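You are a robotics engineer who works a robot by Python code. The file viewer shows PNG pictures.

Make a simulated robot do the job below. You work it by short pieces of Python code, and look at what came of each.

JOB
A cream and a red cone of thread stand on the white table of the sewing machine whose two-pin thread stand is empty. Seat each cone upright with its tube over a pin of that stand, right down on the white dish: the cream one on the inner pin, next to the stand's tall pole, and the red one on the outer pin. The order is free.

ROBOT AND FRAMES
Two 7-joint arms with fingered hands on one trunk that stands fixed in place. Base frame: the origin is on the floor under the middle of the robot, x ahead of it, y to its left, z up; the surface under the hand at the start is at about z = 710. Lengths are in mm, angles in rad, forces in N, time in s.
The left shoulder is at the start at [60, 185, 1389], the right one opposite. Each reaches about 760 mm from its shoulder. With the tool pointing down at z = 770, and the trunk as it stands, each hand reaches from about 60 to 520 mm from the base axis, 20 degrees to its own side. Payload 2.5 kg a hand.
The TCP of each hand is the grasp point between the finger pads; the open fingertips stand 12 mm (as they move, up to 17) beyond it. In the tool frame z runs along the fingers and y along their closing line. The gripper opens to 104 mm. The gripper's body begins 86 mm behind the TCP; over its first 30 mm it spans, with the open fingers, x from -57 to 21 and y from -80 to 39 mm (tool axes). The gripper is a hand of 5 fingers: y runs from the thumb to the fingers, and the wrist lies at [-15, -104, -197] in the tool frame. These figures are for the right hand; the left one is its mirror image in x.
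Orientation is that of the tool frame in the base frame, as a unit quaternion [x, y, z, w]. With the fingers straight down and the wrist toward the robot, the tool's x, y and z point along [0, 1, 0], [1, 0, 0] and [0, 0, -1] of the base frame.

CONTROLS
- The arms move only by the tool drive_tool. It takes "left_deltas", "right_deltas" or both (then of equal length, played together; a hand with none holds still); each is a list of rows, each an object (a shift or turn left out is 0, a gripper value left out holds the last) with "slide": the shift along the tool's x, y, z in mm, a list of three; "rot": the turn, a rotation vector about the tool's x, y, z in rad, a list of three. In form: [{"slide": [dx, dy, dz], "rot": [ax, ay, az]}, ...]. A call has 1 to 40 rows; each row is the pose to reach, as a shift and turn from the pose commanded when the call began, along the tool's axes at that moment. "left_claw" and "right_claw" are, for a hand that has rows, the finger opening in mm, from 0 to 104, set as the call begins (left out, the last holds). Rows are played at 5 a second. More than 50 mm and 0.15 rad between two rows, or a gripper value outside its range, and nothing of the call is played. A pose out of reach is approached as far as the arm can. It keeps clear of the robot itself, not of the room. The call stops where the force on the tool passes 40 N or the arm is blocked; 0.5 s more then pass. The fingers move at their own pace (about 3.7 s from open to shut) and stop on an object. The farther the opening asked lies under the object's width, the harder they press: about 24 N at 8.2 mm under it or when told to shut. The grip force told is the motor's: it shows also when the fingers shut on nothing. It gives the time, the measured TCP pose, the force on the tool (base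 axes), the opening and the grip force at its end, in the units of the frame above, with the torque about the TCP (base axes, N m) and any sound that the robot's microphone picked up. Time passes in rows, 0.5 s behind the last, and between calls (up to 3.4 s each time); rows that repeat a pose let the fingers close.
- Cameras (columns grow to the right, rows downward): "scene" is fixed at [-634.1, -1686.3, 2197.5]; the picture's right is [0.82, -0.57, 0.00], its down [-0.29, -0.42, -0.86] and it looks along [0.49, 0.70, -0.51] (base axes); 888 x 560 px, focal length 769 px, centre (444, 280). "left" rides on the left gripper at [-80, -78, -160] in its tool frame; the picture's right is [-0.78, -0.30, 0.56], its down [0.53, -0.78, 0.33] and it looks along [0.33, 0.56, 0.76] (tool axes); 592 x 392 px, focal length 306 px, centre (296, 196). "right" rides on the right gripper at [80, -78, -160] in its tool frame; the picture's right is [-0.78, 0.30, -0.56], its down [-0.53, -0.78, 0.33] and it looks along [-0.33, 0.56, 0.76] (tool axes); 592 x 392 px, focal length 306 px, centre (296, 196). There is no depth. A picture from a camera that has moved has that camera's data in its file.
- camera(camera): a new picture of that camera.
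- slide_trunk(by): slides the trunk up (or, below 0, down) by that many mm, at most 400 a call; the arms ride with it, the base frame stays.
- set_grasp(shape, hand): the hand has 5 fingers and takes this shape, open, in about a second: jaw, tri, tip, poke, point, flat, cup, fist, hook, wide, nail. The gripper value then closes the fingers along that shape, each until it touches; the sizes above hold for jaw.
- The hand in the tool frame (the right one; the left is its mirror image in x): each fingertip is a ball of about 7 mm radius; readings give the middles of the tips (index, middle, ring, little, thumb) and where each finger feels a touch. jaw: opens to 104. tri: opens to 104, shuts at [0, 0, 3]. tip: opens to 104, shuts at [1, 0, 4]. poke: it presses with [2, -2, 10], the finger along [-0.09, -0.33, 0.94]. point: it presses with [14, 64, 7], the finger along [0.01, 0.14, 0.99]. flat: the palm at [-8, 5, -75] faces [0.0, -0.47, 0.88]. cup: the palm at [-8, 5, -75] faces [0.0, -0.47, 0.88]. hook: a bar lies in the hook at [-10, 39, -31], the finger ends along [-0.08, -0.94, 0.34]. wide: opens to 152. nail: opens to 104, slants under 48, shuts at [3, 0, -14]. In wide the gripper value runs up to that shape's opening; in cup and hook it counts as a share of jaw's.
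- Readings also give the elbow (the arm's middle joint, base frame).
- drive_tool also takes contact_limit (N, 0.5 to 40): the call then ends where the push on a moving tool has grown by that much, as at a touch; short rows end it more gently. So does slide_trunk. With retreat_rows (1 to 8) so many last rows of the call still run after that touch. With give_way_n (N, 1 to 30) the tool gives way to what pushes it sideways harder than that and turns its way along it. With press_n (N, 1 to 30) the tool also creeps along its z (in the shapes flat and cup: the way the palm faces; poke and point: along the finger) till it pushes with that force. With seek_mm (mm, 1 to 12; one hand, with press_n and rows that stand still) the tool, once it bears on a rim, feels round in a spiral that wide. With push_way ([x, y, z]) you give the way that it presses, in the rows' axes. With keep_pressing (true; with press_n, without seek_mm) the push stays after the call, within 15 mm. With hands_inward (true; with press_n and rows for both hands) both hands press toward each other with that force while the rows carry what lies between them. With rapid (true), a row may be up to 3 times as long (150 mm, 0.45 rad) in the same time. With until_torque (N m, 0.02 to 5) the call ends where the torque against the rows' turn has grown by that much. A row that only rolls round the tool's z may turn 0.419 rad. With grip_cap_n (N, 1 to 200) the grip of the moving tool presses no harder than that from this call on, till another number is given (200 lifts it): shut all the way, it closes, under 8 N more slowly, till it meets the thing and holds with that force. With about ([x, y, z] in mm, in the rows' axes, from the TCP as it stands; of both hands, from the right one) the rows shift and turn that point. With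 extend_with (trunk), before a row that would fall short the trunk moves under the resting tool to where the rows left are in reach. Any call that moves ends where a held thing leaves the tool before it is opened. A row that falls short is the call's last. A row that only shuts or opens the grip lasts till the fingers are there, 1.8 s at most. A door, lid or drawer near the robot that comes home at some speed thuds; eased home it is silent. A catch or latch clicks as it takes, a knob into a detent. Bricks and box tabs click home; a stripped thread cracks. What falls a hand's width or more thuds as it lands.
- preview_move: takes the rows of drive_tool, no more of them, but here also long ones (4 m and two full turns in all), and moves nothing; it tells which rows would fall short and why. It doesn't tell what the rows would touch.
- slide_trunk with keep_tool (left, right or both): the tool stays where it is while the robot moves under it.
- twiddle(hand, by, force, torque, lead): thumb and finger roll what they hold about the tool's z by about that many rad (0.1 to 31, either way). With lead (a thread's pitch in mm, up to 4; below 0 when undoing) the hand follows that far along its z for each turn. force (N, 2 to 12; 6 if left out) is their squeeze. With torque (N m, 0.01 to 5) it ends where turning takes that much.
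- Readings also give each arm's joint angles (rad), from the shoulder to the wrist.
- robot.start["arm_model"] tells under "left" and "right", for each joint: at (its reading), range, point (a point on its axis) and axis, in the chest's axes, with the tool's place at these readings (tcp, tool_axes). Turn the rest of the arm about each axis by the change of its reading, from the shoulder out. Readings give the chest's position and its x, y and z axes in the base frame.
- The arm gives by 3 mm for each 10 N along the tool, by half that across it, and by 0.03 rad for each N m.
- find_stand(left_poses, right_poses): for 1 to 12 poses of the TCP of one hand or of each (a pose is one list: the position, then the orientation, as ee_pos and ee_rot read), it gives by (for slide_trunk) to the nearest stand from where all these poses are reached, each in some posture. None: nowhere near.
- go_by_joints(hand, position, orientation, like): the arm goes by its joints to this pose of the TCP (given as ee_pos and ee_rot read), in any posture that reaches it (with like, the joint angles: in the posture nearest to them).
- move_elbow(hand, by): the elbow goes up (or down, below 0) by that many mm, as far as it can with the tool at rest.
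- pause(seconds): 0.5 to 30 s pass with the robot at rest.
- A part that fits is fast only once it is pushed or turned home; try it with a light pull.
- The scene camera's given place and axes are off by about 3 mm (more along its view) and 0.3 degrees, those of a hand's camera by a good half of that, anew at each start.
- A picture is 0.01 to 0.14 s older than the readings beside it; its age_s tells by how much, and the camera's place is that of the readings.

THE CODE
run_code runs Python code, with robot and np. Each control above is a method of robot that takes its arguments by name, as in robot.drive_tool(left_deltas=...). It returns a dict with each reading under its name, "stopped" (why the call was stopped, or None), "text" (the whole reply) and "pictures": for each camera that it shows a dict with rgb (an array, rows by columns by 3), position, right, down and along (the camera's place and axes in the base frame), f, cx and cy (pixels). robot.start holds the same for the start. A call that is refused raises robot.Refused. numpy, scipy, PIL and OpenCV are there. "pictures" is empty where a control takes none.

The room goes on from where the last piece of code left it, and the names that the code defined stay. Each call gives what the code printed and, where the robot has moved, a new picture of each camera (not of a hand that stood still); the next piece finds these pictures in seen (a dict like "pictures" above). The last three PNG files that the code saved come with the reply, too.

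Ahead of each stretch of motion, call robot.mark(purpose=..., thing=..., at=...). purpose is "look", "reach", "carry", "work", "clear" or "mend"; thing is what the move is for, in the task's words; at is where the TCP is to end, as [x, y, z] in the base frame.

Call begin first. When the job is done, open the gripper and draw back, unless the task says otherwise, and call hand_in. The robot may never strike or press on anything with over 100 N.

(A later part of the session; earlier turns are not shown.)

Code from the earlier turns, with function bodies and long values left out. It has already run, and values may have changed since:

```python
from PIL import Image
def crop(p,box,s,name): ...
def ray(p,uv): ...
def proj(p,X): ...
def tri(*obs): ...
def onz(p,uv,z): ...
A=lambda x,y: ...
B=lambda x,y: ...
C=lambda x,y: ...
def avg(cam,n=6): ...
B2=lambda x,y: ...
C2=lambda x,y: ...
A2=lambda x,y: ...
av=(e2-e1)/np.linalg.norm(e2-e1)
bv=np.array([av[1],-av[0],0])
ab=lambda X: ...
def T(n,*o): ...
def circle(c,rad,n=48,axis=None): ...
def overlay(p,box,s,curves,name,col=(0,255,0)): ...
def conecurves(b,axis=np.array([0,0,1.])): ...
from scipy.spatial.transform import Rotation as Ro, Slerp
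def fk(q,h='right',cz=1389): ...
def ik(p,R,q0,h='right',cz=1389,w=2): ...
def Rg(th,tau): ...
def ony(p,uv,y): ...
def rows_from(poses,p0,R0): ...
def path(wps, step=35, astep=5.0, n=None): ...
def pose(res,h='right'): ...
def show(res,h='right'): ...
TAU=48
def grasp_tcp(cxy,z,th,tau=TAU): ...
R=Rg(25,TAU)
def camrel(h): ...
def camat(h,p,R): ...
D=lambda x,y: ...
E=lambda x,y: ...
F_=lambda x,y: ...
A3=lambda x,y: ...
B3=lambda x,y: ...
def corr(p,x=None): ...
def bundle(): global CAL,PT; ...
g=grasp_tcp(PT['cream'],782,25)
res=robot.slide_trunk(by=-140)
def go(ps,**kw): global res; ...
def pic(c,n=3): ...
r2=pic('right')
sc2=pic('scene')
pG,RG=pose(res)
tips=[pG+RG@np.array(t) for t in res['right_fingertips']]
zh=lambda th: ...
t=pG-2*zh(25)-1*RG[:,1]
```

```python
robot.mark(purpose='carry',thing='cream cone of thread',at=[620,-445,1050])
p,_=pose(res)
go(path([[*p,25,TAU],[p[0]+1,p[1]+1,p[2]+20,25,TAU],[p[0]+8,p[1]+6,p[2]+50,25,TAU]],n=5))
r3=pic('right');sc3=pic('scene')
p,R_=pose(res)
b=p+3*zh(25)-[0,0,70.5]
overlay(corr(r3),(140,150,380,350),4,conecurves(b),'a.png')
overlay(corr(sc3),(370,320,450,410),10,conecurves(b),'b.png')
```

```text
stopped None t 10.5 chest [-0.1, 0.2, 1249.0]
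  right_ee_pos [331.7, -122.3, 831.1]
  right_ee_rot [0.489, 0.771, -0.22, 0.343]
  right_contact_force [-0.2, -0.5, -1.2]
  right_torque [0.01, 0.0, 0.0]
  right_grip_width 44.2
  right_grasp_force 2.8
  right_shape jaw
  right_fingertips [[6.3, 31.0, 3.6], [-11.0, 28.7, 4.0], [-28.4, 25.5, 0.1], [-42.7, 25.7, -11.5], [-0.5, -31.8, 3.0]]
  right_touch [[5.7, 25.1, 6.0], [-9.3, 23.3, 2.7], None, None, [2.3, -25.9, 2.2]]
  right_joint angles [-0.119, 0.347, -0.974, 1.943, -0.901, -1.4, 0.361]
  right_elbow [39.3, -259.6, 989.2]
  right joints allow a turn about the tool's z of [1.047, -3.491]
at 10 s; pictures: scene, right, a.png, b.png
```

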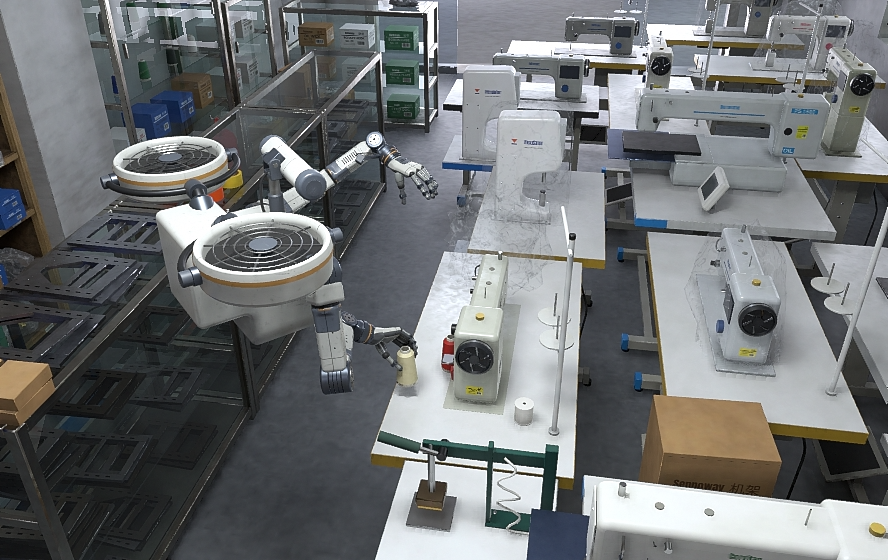

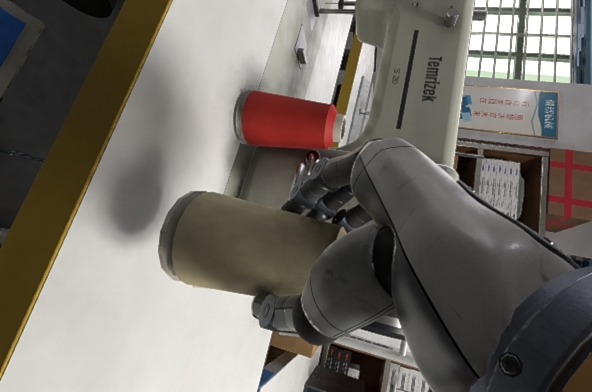

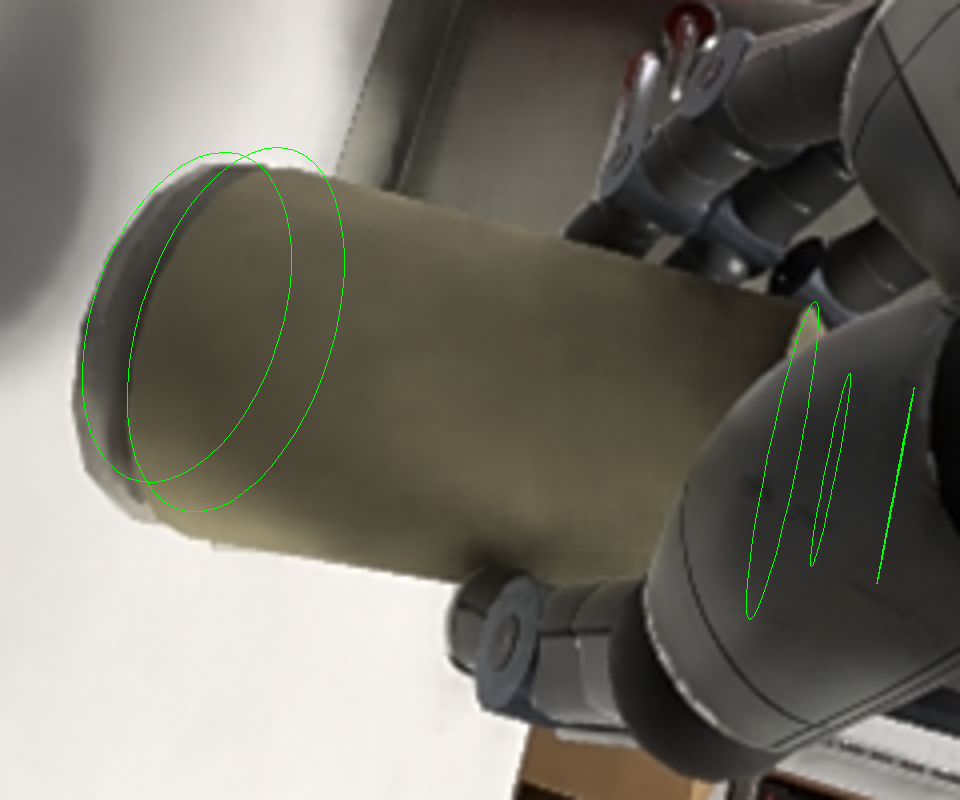

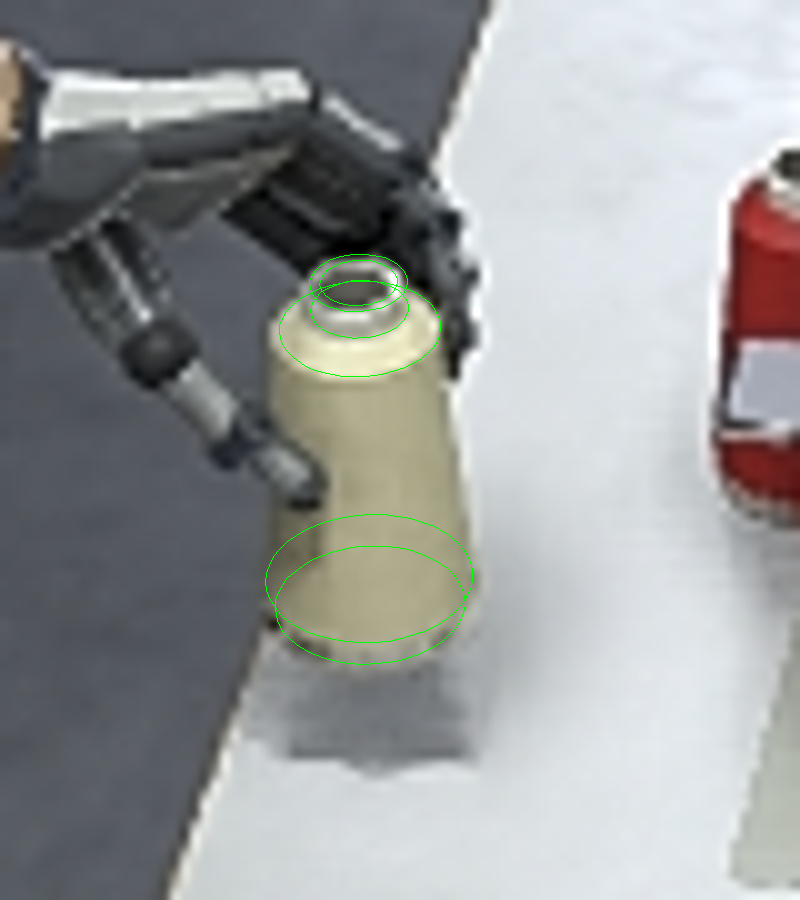

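```python
p,R_=pose(res)
pin=PT['it'].copy()
hov=np.array([pin[0],pin[1],1140.])-3*zh(25)+3*R[:,1]
ps=path([[*p,25,TAU],[355,-112,910,25,TAU],[405,-110,1020,25,TAU],[475,-190,1112,25,TAU],[570,-360,1140,25,TAU],[*hov,25,TAU]],step=30)
print(len(ps));pv=robot.preview_move(right_deltas=rows_from(ps+[(hov-[0,0,92],R)],p,R_))['text'];print(pv)
if pv.startswith('every row'): go(ps,right_claw=40)
```

```text
29
every row is in reach
right fingertips at the last pose, as now bent (base frame): [[652.0, -427.0, 1040.0], [655.0, -438.0, 1053.0], [655.0, -448.0, 1068.0], [656.0, -448.0, 1087.0], [596.0, -457.0, 1045.0]]
stopped None t 16.8 chest [-0.1, 0.1, 1249.2]
  right_ee_pos [625.3, -440.7, 1139.9]
  right_ee_rot [0.492, 0.77, -0.219, 0.344]
  right_contact_force [0.5, -0.7, -0.3]
  right_torque [0.03, 0.0, -0.03]
  right_grip_width 43.7
  right_grasp_force 11.1
  right_shape jaw
  right_fingertips [[5.8, 29.8, 3.9], [-11.4, 27.7, 3.9], [-26.5, 23.6, 0.2], [-43.1, 24.5, -11.6], [0.0, -31.1, 3.6]]
  right_touch [[5.9, 26.4, 5.3], [-9.9, 22.9, 3.6], [-24.5, 19.2, -1.4], None, [0.7, -25.7, 1.9]]
  right_joint angles [0.965, 0.504, -0.002, 1.272, 0.229, -1.262, -0.946]
  right_elbow [265.4, -315.6, 1131.3]
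  right joints allow a turn about the tool's z of [2.269, -0.873]
at 17 s; pictures: scene, right
```

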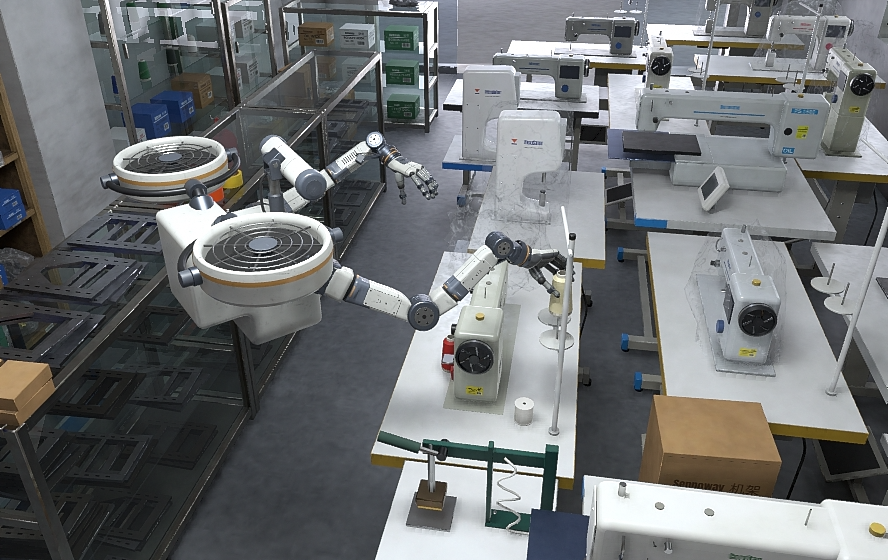

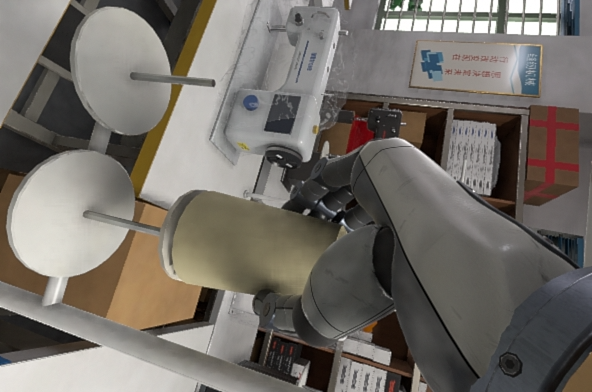

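```python
r4=pic('right');sc4=pic('scene',5);l4=pic('left',5)
prof=[(0,29.5),(10,31),(102,23.7),(109,14.3),(118.5,14.3),(118.5,11.3)]
def pincurves():
    return [np.array([PT['ib'],PT['it']]),np.array([PT['ob'],PT['ot']]),circle(PT['ib'],48),circle(PT['ob'],48)]
b=np.array([*PT['it'][:2],1069.5])
overlay(corr(r4),(0,0,360,320),3,conecurves(b)+pincurves(),'a.png')
overlay(corr(sc4),(520,245,595,360),9,conecurves(b)+pincurves(),'b.png')
overlay(corr(l4),(290,20,410,180),7,conecurves(b)+pincurves(),'c.png')
```

```text
at 17 s; pictures: a.png, b.png, c.png
```

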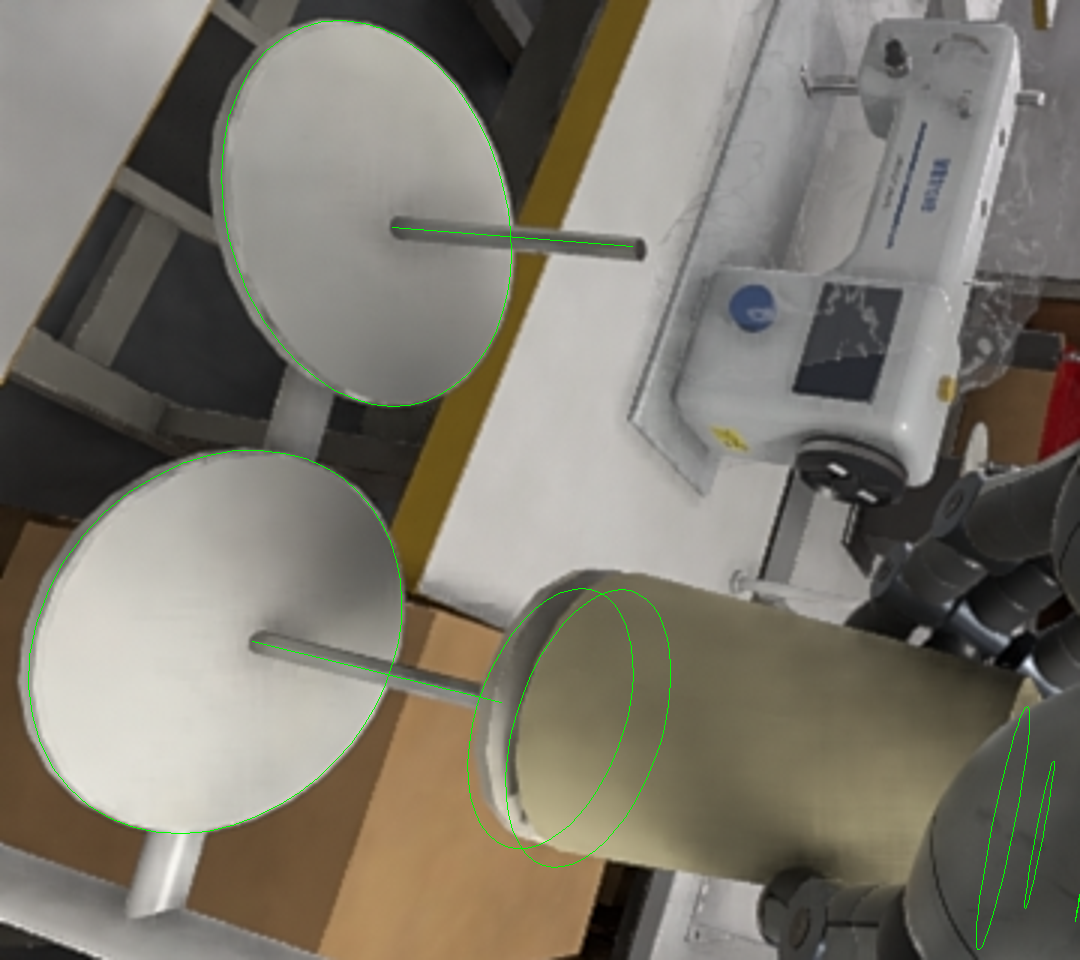

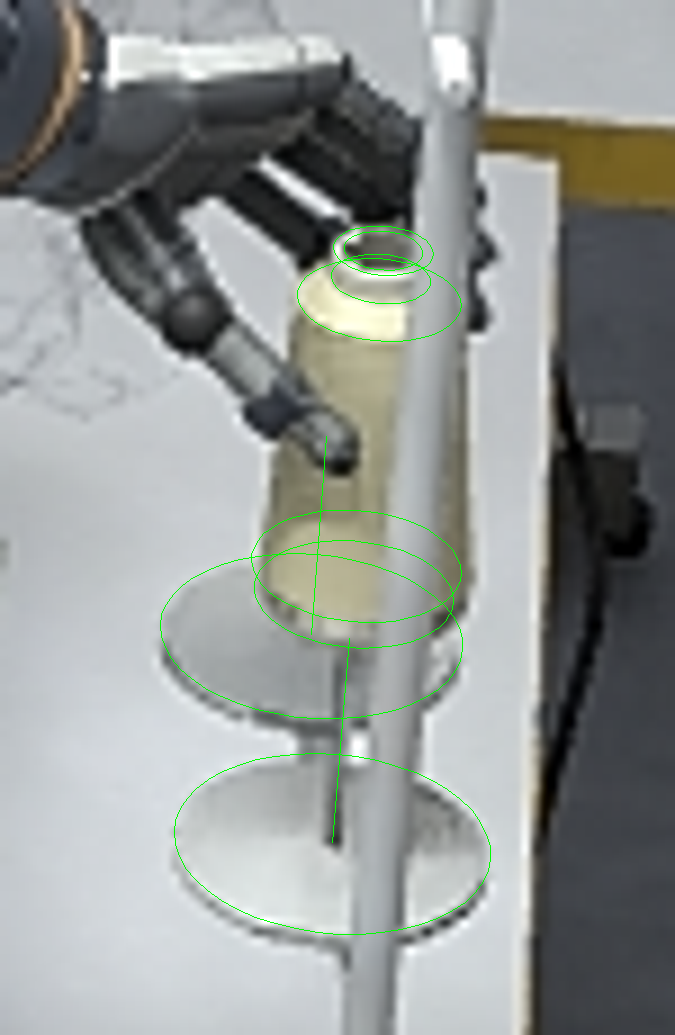

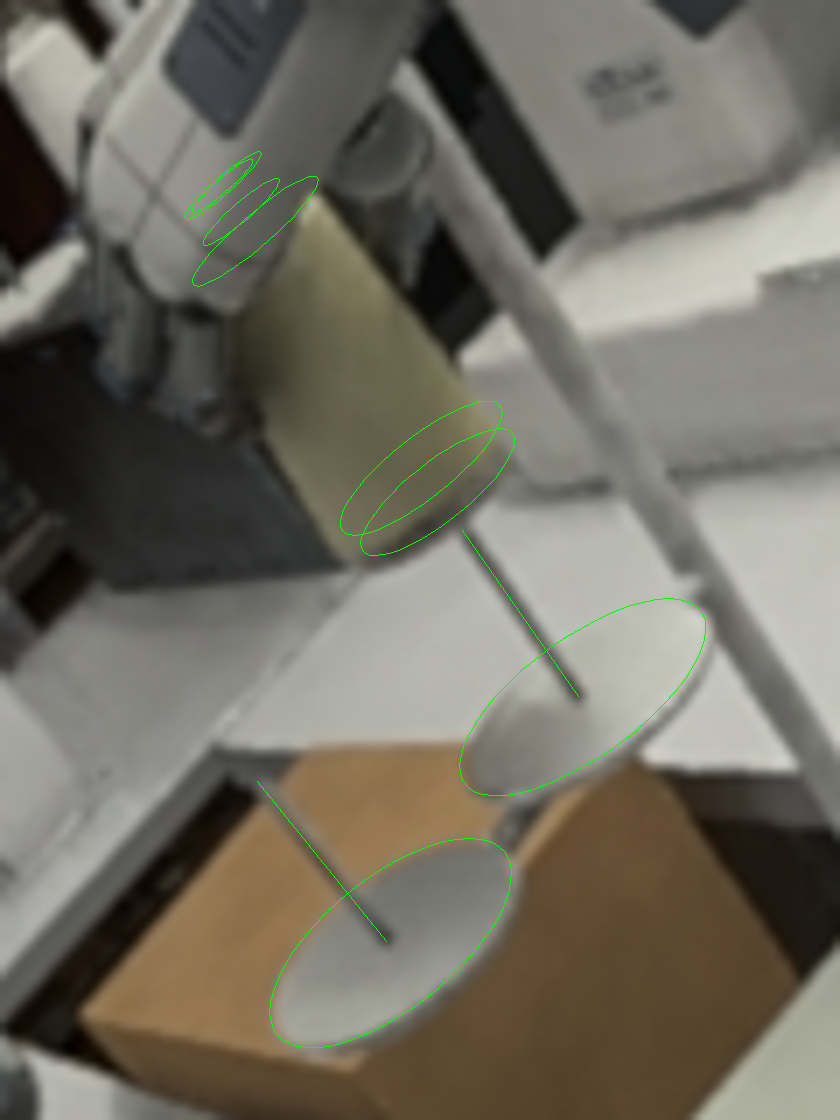

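```python
p,R_=pose(res)
Rfix=Ro.from_rotvec(np.cross([0,0,1],bv)*np.radians(1.7)).as_matrix()@R_
t=p-4.3*av-0.5*bv
ps=[(t-[0,0,dz],Rfix) for dz in (5,10,20,35,50,65,78,85,89,92,95)]
go(ps,contact_limit=4)
r5=pic('right');sc5=pic('scene',5);l5=pic('left',5)
b=PT['ib']
overlay(corr(r5),(100,0,420,360),3,conecurves(b)+pincurves(),'a.png')
overlay(corr(sc5),(520,260,595,365),9,conecurves(b)+pincurves(),'b.png')
```

```text
stopped stopped in row 11 (right hand): the force on the tool changed by as much as was asked; the commanded pose now lies on the row's line, as far along as the tool got t 21.4 chest [-0.3, 0.3, 1248.9]
  right_ee_pos [621.0, -442.9, 1051.3]
  right_ee_rot [0.49, 0.777, -0.216, 0.332]
  right_contact_force [0.1, -0.4, 1.2]
  right_torque [0.07, -0.02, 0.01]
  right_grip_width 43.3
  right_grasp_force 8.6
  right_shape jaw
  right_fingertips [[5.8, 29.8, 3.9], [-11.4, 27.7, 3.9], [-28.1, 23.9, -0.3], [-43.1, 24.5, -11.6], [0.0, -31.1, 3.6]]
  right_touch [[6.5, 25.2, 4.8], [-8.7, 22.4, 3.0], [-26.3, 17.9, -0.8], None, [0.5, -26.0, 2.2]]
  right_joint angles [0.77, 0.478, 0.049, 1.255, 0.229, -1.094, -0.941]
  right_elbow [240.5, -309.9, 1090.5]
  right joints allow a turn about the tool's z of [2.094, -0.873]
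at 21 s; pictures: scene, right, a.png, b.png
```

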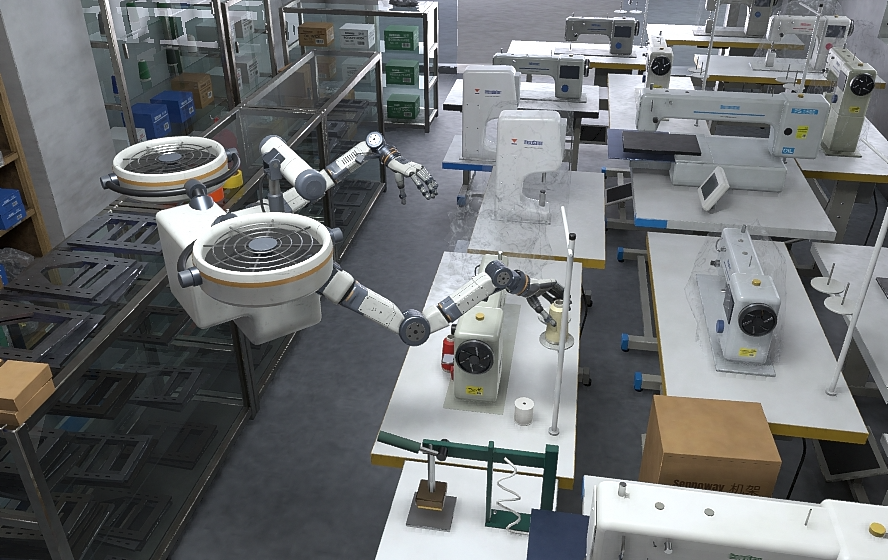

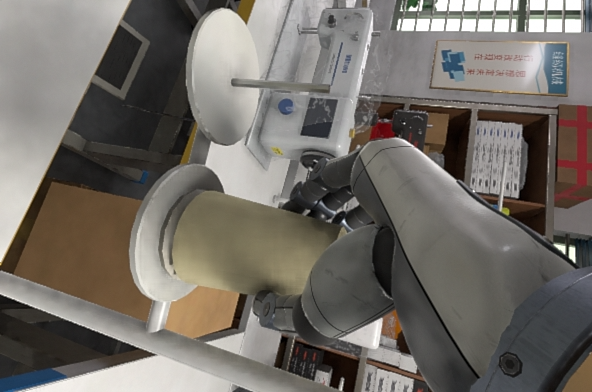

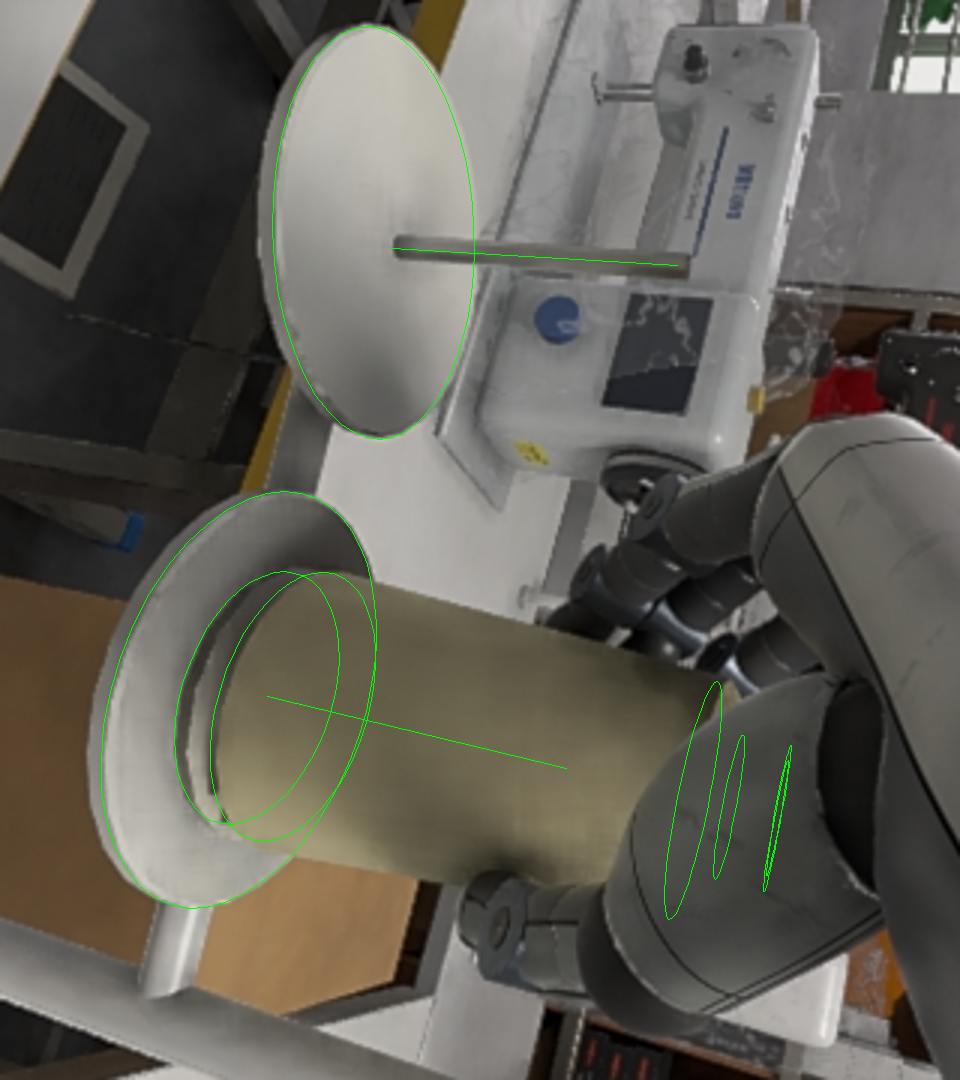

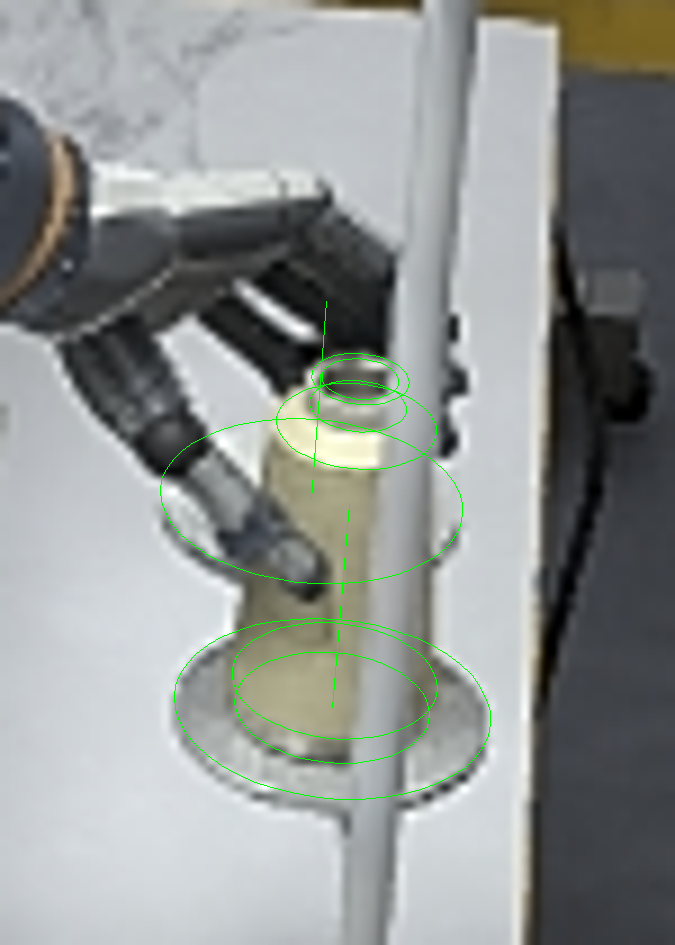

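```python
def TC(n,*o): return T(n,*[(corr(p),uv) for p,uv in o])
TC('lever1',B2(312,842),C2(745,778),E(352,636))
TC('lever2',B2(278,680),C2(524,715),E(408,455))
TC('lever3',B2(455,657),C2(565,590))
TC('lever4',B2(497,822),C2(780,632),E(420,680))
TC('pivot',B2(485,555),C2(440,515))
print('red',ab(PT['red']),'dot',ab(PT['dot']))
def onb(p,uv,bb):
    o,d=ray(corr(p),uv);return ab(o+d*(bb-o@bv)/(d@bv))
print('col edge',onb(*E(750,395),478),'knob',onb(*E(795,600),446),onb(*E(870,512),460),'arm under',onb(*E(890,50),495))
def handpts(w):
    h=w/2+7;segs=[[(0,-h,3,8),(0,-h-6,-22,10),(-3,-h*.5-37,-55,15),(-5,-65,-100,17)]]
    for xm,xt,zt in ((11,6,4),(-10,-11,4),(-30,-28,0),(-48,-43,-14)):
        segs.append([(xt,h,zt,7.5),((xm+2*xt)/3,h+3,zt-24,9.5),((2*xm+xt)/3,h*.6+14,-52,10),(xm,15,-88,14),(xm*.8-3,-60,-135,18)])
    segs.append([(-15,-70,-152,38),(-15,-104,-197,52)]);segs.append([(80,-78,-160,30),(60,-85,-170,30)])
    return np.vstack([np.linspace(s[i],s[i+1],6) for s in segs for i in range(len(s)-1)])
BOX={'column':([132,470,700],[292,592,968]),'arm':([290,487,860],[620,575,960]),'lever':([202,420,785],[248,458,802]),'leverarm':([245,453,783],[282,470,802]),'knob':([223,443,868],[266,470,912]),'table':([-125,280,660],[1050,825,710]),'wheel':([105,475,845],[135,585,955]),'mpin':([334,527,950],[342,535,995])}
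def clear(p,R_,w,extra=None):
    H=handpts(w);X=H[:,:3]@R_.T+p;rad=H[:,3]
    if extra is not None: X=np.vstack([X,extra[:,:3]]);rad=np.r_[rad,extra[:,3]]
    Y=np.c_[X@av,X@bv,X[:,2]]
    return {k:round(float((np.linalg.norm(np.maximum(0,np.maximum(np.array(lo)-Y,Y-np.array(hi))),axis=1)-rad).min())) for k,(lo,hi) in BOX.items()}
qn=np.array(res['right_joint angles'])
for th in (0,5,10,15,20,25,35):
    gr=grasp_tcp(PT['red'],781,th);q,e=ik(gr,Rg(th,TAU),np.array([.45,0,-.9,1,-.7,-1.1,.5]),cz=1249)
    print(th,clear(gr,Rg(th,TAU),70),q.round(2),round(e,1))
```

```text
lever1 [ 442.2 -151.7  798.8] ab [204.9 420.2 798.8] [[-0.5, -0.6], [0.2, -0.3], [-0.7, 0.6]]
lever2 [ 472.1 -123.6  796.6] ab [245.9 421.5 796.6] [[-0.1, -1.2], [0.4, 0.2], [-0.9, 0.8]]
lever3 [ 493.1 -146.6  798.7] ab [244.4 452.7 798.7] [[-0.2, 0.2], [-0.1, -0.2]]
lever4 [ 465.7 -175.4  797.8] ab [204.7 453.6 797.8] [[-0.0, -0.5], [-0.1, 0.0], [-0.5, 0.7]]
pivot [ 520.2 -135.3  795.6] ab [271.6 463.9 795.6] [[0.3, -0.1], [0.0, 0.3]]
red [299.  433.1 828.6] dot [244.2 444.1 901. ]
col edge [295.3 478.  845.3] knob [237.3 446.  882.2] [264.4 460.  888.7] arm under [405.6 495.  849. ]
0 {'column': 18, 'arm': 21, 'lever': 20, 'leverarm': 28, 'knob': 57, 'table': 56, 'wheel': 159, 'mpin': 114} [ 0.75 -0.37 -0.87  0.21 -0.71 -1.16  0.92] 0.8
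5 {'column': 22, 'arm': 23, 'lever': 17, 'leverarm': 32, 'knob': 58, 'table': 56, 'wheel': 155, 'mpin': 116} [ 0.62 -0.23 -0.86  0.56 -0.74 -1.21  0.76] 0.1
10 {'column': 25, 'arm': 26, 'lever': 14, 'leverarm': 35, 'knob': 58, 'table': 56, 'wheel': 152, 'mpin': 118} [ 0.54 -0.16 -0.87  0.74 -0.75 -1.19  0.67] 0.0
15 {'column': 28, 'arm': 29, 'lever': 10, 'leverarm': 34, 'knob': 58, 'table': 56, 'wheel': 149, 'mpin': 120} [ 0.49 -0.09 -0.89  0.87 -0.74 -1.15  0.6 ] 0.0
20 {'column': 31, 'arm': 32, 'lever': 8, 'leverarm': 31, 'knob': 57, 'table': 56, 'wheel': 147, 'mpin': 122} [ 0.45 -0.03 -0.9   0.97 -0.72 -1.11  0.54] 0.0
25 {'column': 34, 'arm': 35, 'lever': 5, 'leverarm': 27, 'knob': 56, 'table': 56, 'wheel': 144, 'mpin': 125} [ 0.42  0.04 -0.92  1.06 -0.69 -1.05  0.48] 0.0
35 {'column': 37, 'arm': 40, 'lever': 0, 'leverarm': 20, 'knob': 52, 'table': 56, 'wheel': 134, 'mpin': 129} [ 0.39  0.16 -0.97  1.2  -0.62 -0.93  0.39] 0.0
at 21 s; pictures: none, as the robot has not moved
```

```python
THR=10;Rr=Rg(THR,TAU)
gr=grasp_tcp(PT['red'],781,THR);prer=gr-60*Rr[:,2]-10*bv
p,R_=pose(res)
back=p-85*R_[:,2]
ps1=path([[*p,25,47],[*back,25,TAU]],n=5)
ps2=path([[*back,25,TAU],[500,-210,1090,22,TAU],[445,-80,990,16,TAU],[470,-35,875,THR,TAU],[*prer,THR,TAU]],step=38)
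for p_,RR in ps1+ps2: print(p_.round(),min(clear(p_,RR,72).items(),key=lambda x:x[1]))
print(robot.preview_move(right_deltas=rows_from(ps1+ps2+[(gr,Rr)],p,R_))['text'])
```

```text
[ 617. -435. 1060.] ('column', 113)
[ 611. -422. 1074.] ('column', 126)
[ 605. -408. 1087.] ('column', 138)
[ 599. -395. 1101.] ('column', 151)
[ 595. -387. 1110.] ('column', 159)
[ 591. -379. 1110.] ('column', 156)
[ 582. -365. 1109.] ('column', 147)
[ 570. -343. 1108.] ('column', 137)
[ 554. -315. 1106.] ('column', 129)
[ 539. -287. 1103.] ('column', 121)
[ 525. -260. 1099.] ('column', 117)
[ 512. -234. 1095.] ('column', 112)
[ 499. -208. 1090.] ('column', 107)
[ 486. -182. 1080.] ('column', 98)
[ 473. -156. 1065.] ('column', 83)
[ 461. -130. 1046.] ('column', 71)
[ 451. -107. 1024.] ('column', 67)
[ 446.  -87. 1001.] ('column', 66)
[446. -72. 977.] ('column', 65)
[450. -57. 949.] ('column', 67)
[457. -44. 919.] ('knob', 69)
[465. -36. 889.] ('knob', 71)
[476. -35. 861.] ('column', 73)
[488. -36. 841.] ('arm', 68)
[498. -39. 828.] ('arm', 60)
[502. -40. 821.] ('arm', 56)
every row is in reach
right fingertips at the last pose, as now bent (base frame): [[547.0, -85.0, 775.0], [547.0, -97.0, 788.0], [545.0, -106.0, 803.0], [546.0, -107.0, 822.0], [488.0, -99.0, 780.0]]
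at 21 s; pictures: scene
```

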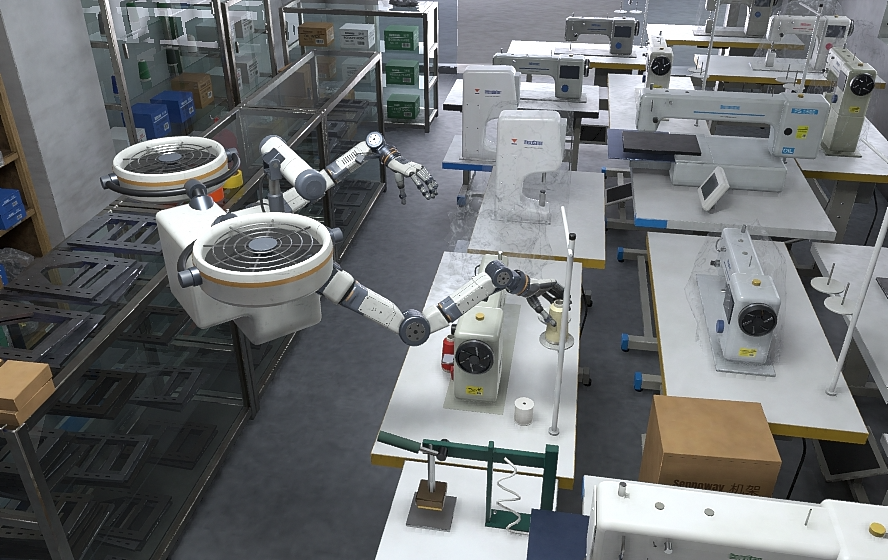

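```python
robot.mark(purpose='clear',thing='cream cone of thread',at=back.tolist())
go([(p,R_)]+ps1,right_claw=72)
Image.fromarray(res['pictures']['right']['rgb']).resize((1184,784),Image.BICUBIC).save('a.png')
if res['stopped'] is None:
    robot.mark(purpose='reach',thing='red cone of thread',at=gr.tolist())
    go(ps2)
    r6=pic('right');l6=pic('left')
    overlay(corr(r6),(60,100,400,380),3,conecurves([*PT['red'][:2],710]),'b.png')
```

```text
stopped None t 23.7 chest [-0.2, 0.2, 1248.9]
  right_ee_pos [595.0, -388.2, 1112.2]
  right_ee_rot [0.494, 0.77, -0.219, 0.34]
  right_contact_force [-0.1, -1.1, 0.7]
  right_torque [0.01, 0.01, 0.0]
  right_grip_width 74.8
  right_grasp_force 0.1
  right_shape jaw
  right_fingertips [[6.3, 43.4, 4.0], [-11.0, 42.6, 4.1], [-27.6, 44.2, -0.3], [-42.5, 44.7, -12.4], [-0.2, -44.5, 3.2]]
  right_joint angles [0.77, 0.436, 0.003, 1.573, 0.143, -1.377, -0.822]
  right_elbow [245.4, -297.7, 1086.4]
  right joints allow a turn about the tool's z of [2.443, -1.396]
Traceback (most recent call last):
  File "code21", line 4, in <module>
    Image.fromarray(res['pictures']['right']['rgb']).resize((1184,784),Image.BICUBIC).save('a.png')
                    ~~~~~~~~~~~~~~~^^^^^^^^^
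KeyError: 'right'
at 24 s; pictures: scene, right
```

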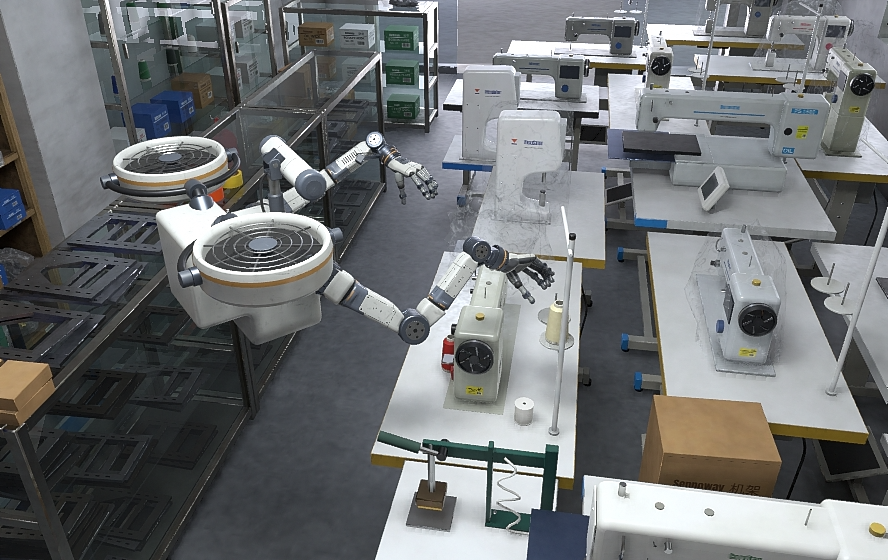

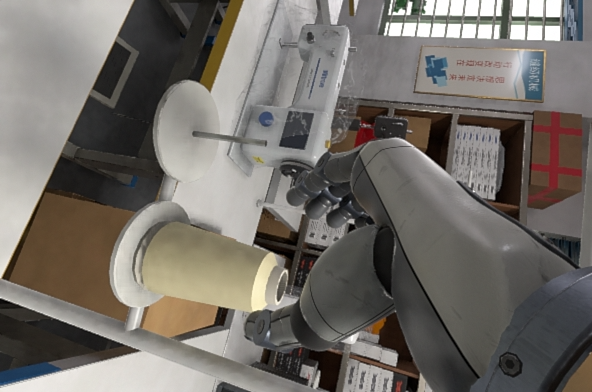

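```python
overlay(corr(pic('right')),(90,60,330,350),4,conecurves(PT['ib'])+pincurves(),'a.png')
robot.mark(purpose='reach',thing='red cone of thread',at=gr.tolist())
go(ps2)
r6=pic('right');l6=pic('left')
overlay(corr(r6),(60,100,400,380),3,conecurves([*PT['red'][:2],710]),'b.png')
crop(l6,(420,170,592,350),5,'c.png')
```

```text
stopped None t 28.4 chest [-0.2, 0.2, 1249.3]
  right_ee_pos [501.9, -41.0, 818.0]
  right_ee_rot [0.586, 0.701, -0.26, 0.313]
  right_contact_force [-0.1, 0.2, 0.5]
  right_torque [0.02, 0.01, 0.02]
  right_grip_width 74.8
  right_grasp_force 0.1
  right_shape jaw
  right_fingertips [[6.3, 43.4, 4.0], [-11.0, 42.6, 4.1], [-27.6, 44.2, -0.3], [-42.5, 44.7, -12.4], [-0.2, -44.5, 3.2]]
  right_joint angles [0.726, -0.145, -1.349, 0.845, -0.304, -1.459, 0.791]
  right_elbow [238.8, -126.1, 1058.6]
  right joints allow a turn about the tool's z of [0.175, -1.396]
at 28 s; pictures: scene, right, a.png, b.png, c.png
```

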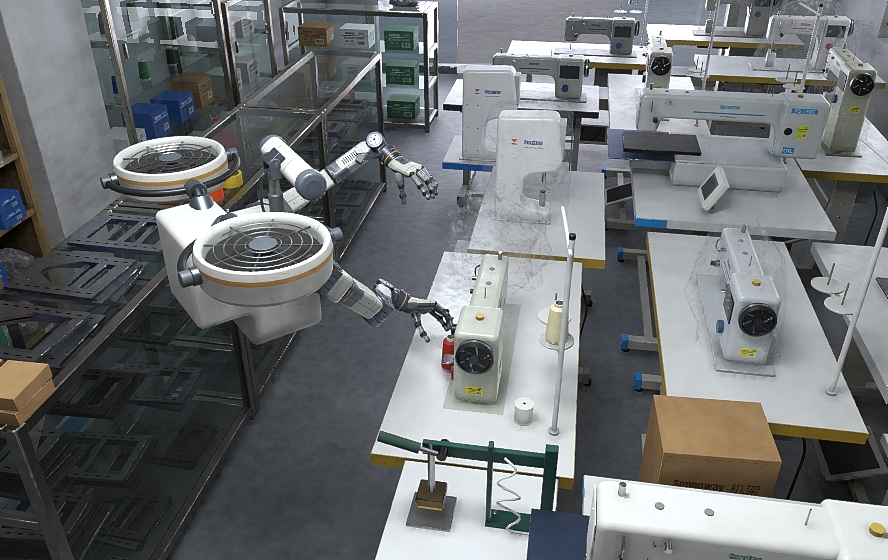

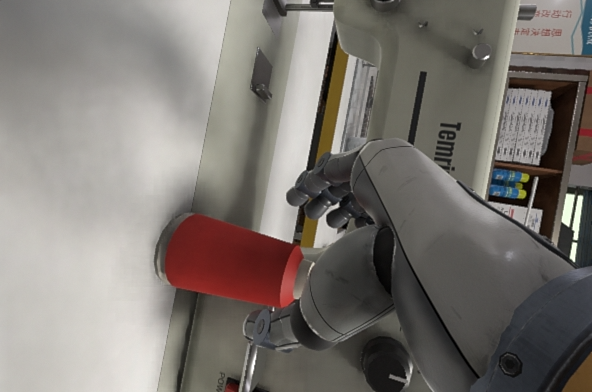

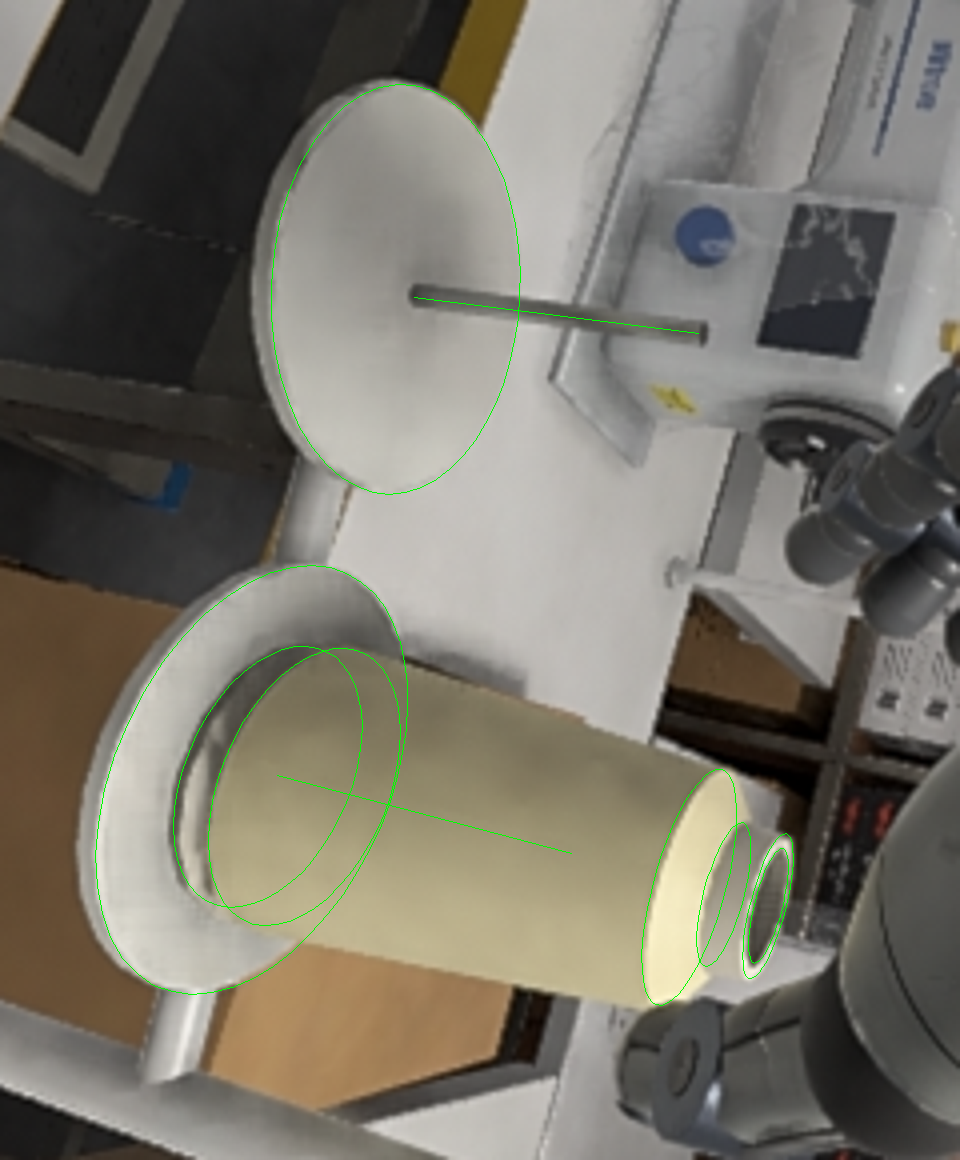

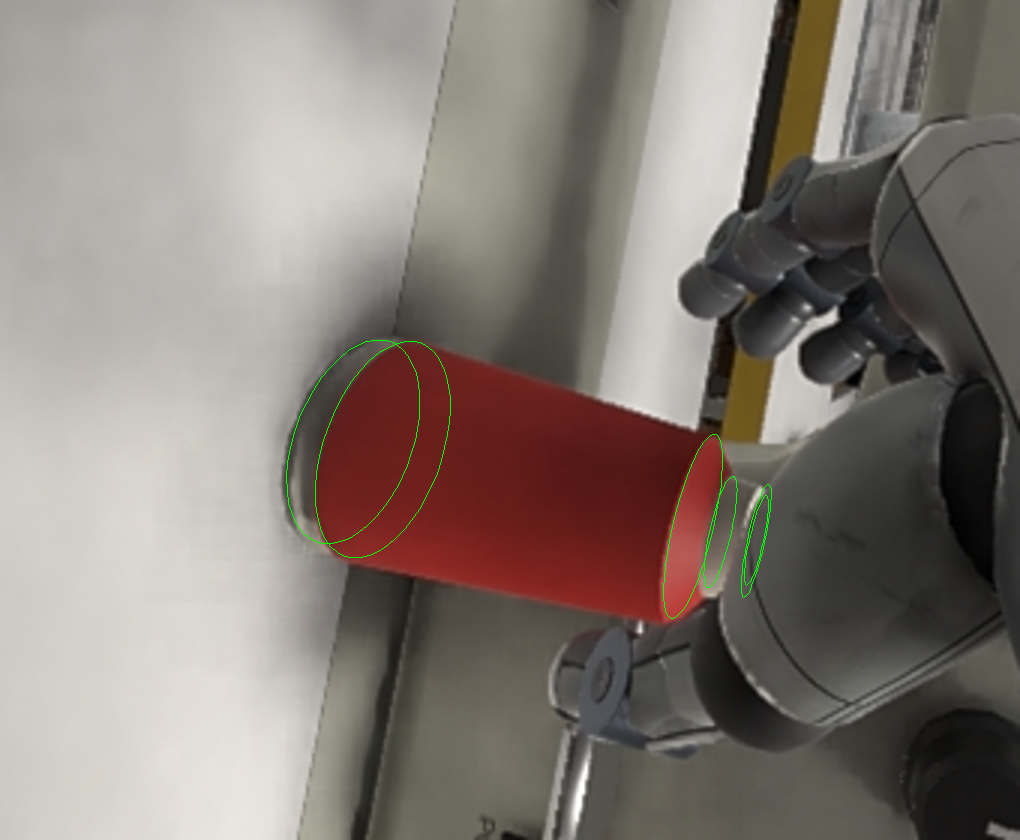

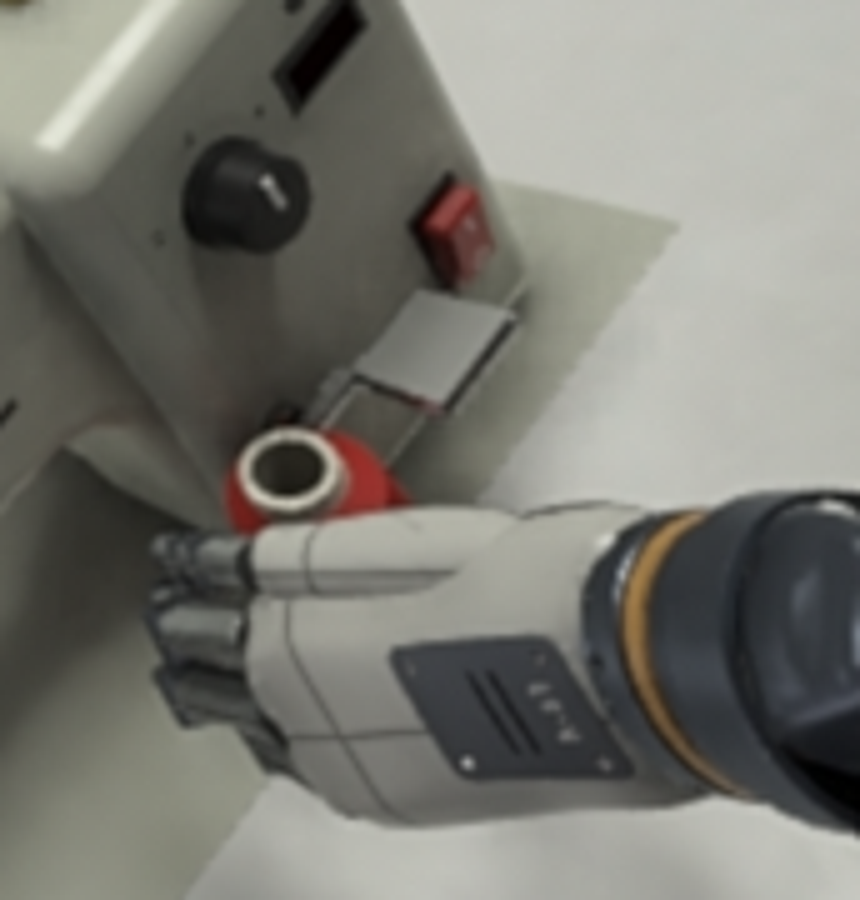

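```python
p,R_=pose(res)
gr=grasp_tcp(PT['red']+[-0.5,0.5,0],781,THR)
ps=path([[*p,THR,TAU],[*(gr-35*Rr[:,2]),THR,TAU],[*gr,THR,TAU]],n=7)
pv=robot.preview_move(right_deltas=rows_from(ps,p,R_))['text'];print(pv)
if pv.startswith('every row'):
    go(ps,right_claw=69,contact_limit=5)
    p,R_=pose(res);print('err',p-gr)
    if res['stopped'] is None and np.linalg.norm(p-gr)<3.5:
        go([(gr,Rr)]*2,right_claw=40,grip_cap_n=16)
    overlay(corr(pic('right')),(140,130,400,380),4,conecurves([*PT['red'][:2],710]),'b.png')
```

```text
every row is in reach
right fingertips at the last pose, as now bent (base frame): [[559.0, -83.0, 773.0], [561.0, -93.0, 787.0], [563.0, -101.0, 802.0], [564.0, -101.0, 821.0], [474.0, -100.0, 779.0]]
stopped None t 31.3 chest [-0.2, 0.2, 1249.5]
  right_ee_pos [515.0, -90.5, 779.8]
  right_ee_rot [0.589, 0.698, -0.261, 0.313]
  right_contact_force [0.6, 0.0, 0.1]
  right_torque [-0.05, -0.01, -0.04]
  right_grip_width 71.9
  right_grasp_force 0.0
  right_shape jaw
  right_fingertips [[5.7, 41.5, 4.8], [-10.9, 42.2, 4.3], [-28.2, 42.0, 0.7], [-42.7, 43.5, -12.8], [0.6, -42.0, 3.6]]
  right_joint angles [0.749, -0.073, -1.466, 0.726, -0.213, -1.302, 0.901]
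  right_elbow [242.4, -143.3, 1054.1]
  right joints allow a turn about the tool's z of [0.175, -1.222]
err [-1.81051862  0.21348816 -1.2       ]
stopped None t 32.2 chest [-0.1, 0.2, 1249.5]
  right_ee_pos [517.9, -91.1, 781.7]
  right_ee_rot [0.585, 0.703, -0.262, 0.309]
  right_contact_force [-0.2, -0.8, 1.2]
  right_torque [0.01, -0.02, -0.02]
  right_grip_width 47.1
  right_grasp_force 15.9
  right_shape jaw
  right_fingertips [[6.2, 29.5, 3.2], [-10.7, 29.5, 2.4], [-28.3, 26.4, 0.2], [-41.7, 27.7, -11.8], [-0.4, -33.0, 3.1]]
  right_touch [[5.9, 24.1, 4.9], [-9.4, 24.4, 2.0], None, None, [1.4, -25.4, 3.2]]
  right_joint angles [0.754, -0.063, -1.461, 0.74, -0.204, -1.293, 0.887]
  right_elbow [243.8, -146.1, 1055.7]
  right joints allow a turn about the tool's z of [0.175, -1.222]
at 32 s; pictures: scene, right, b.png
```

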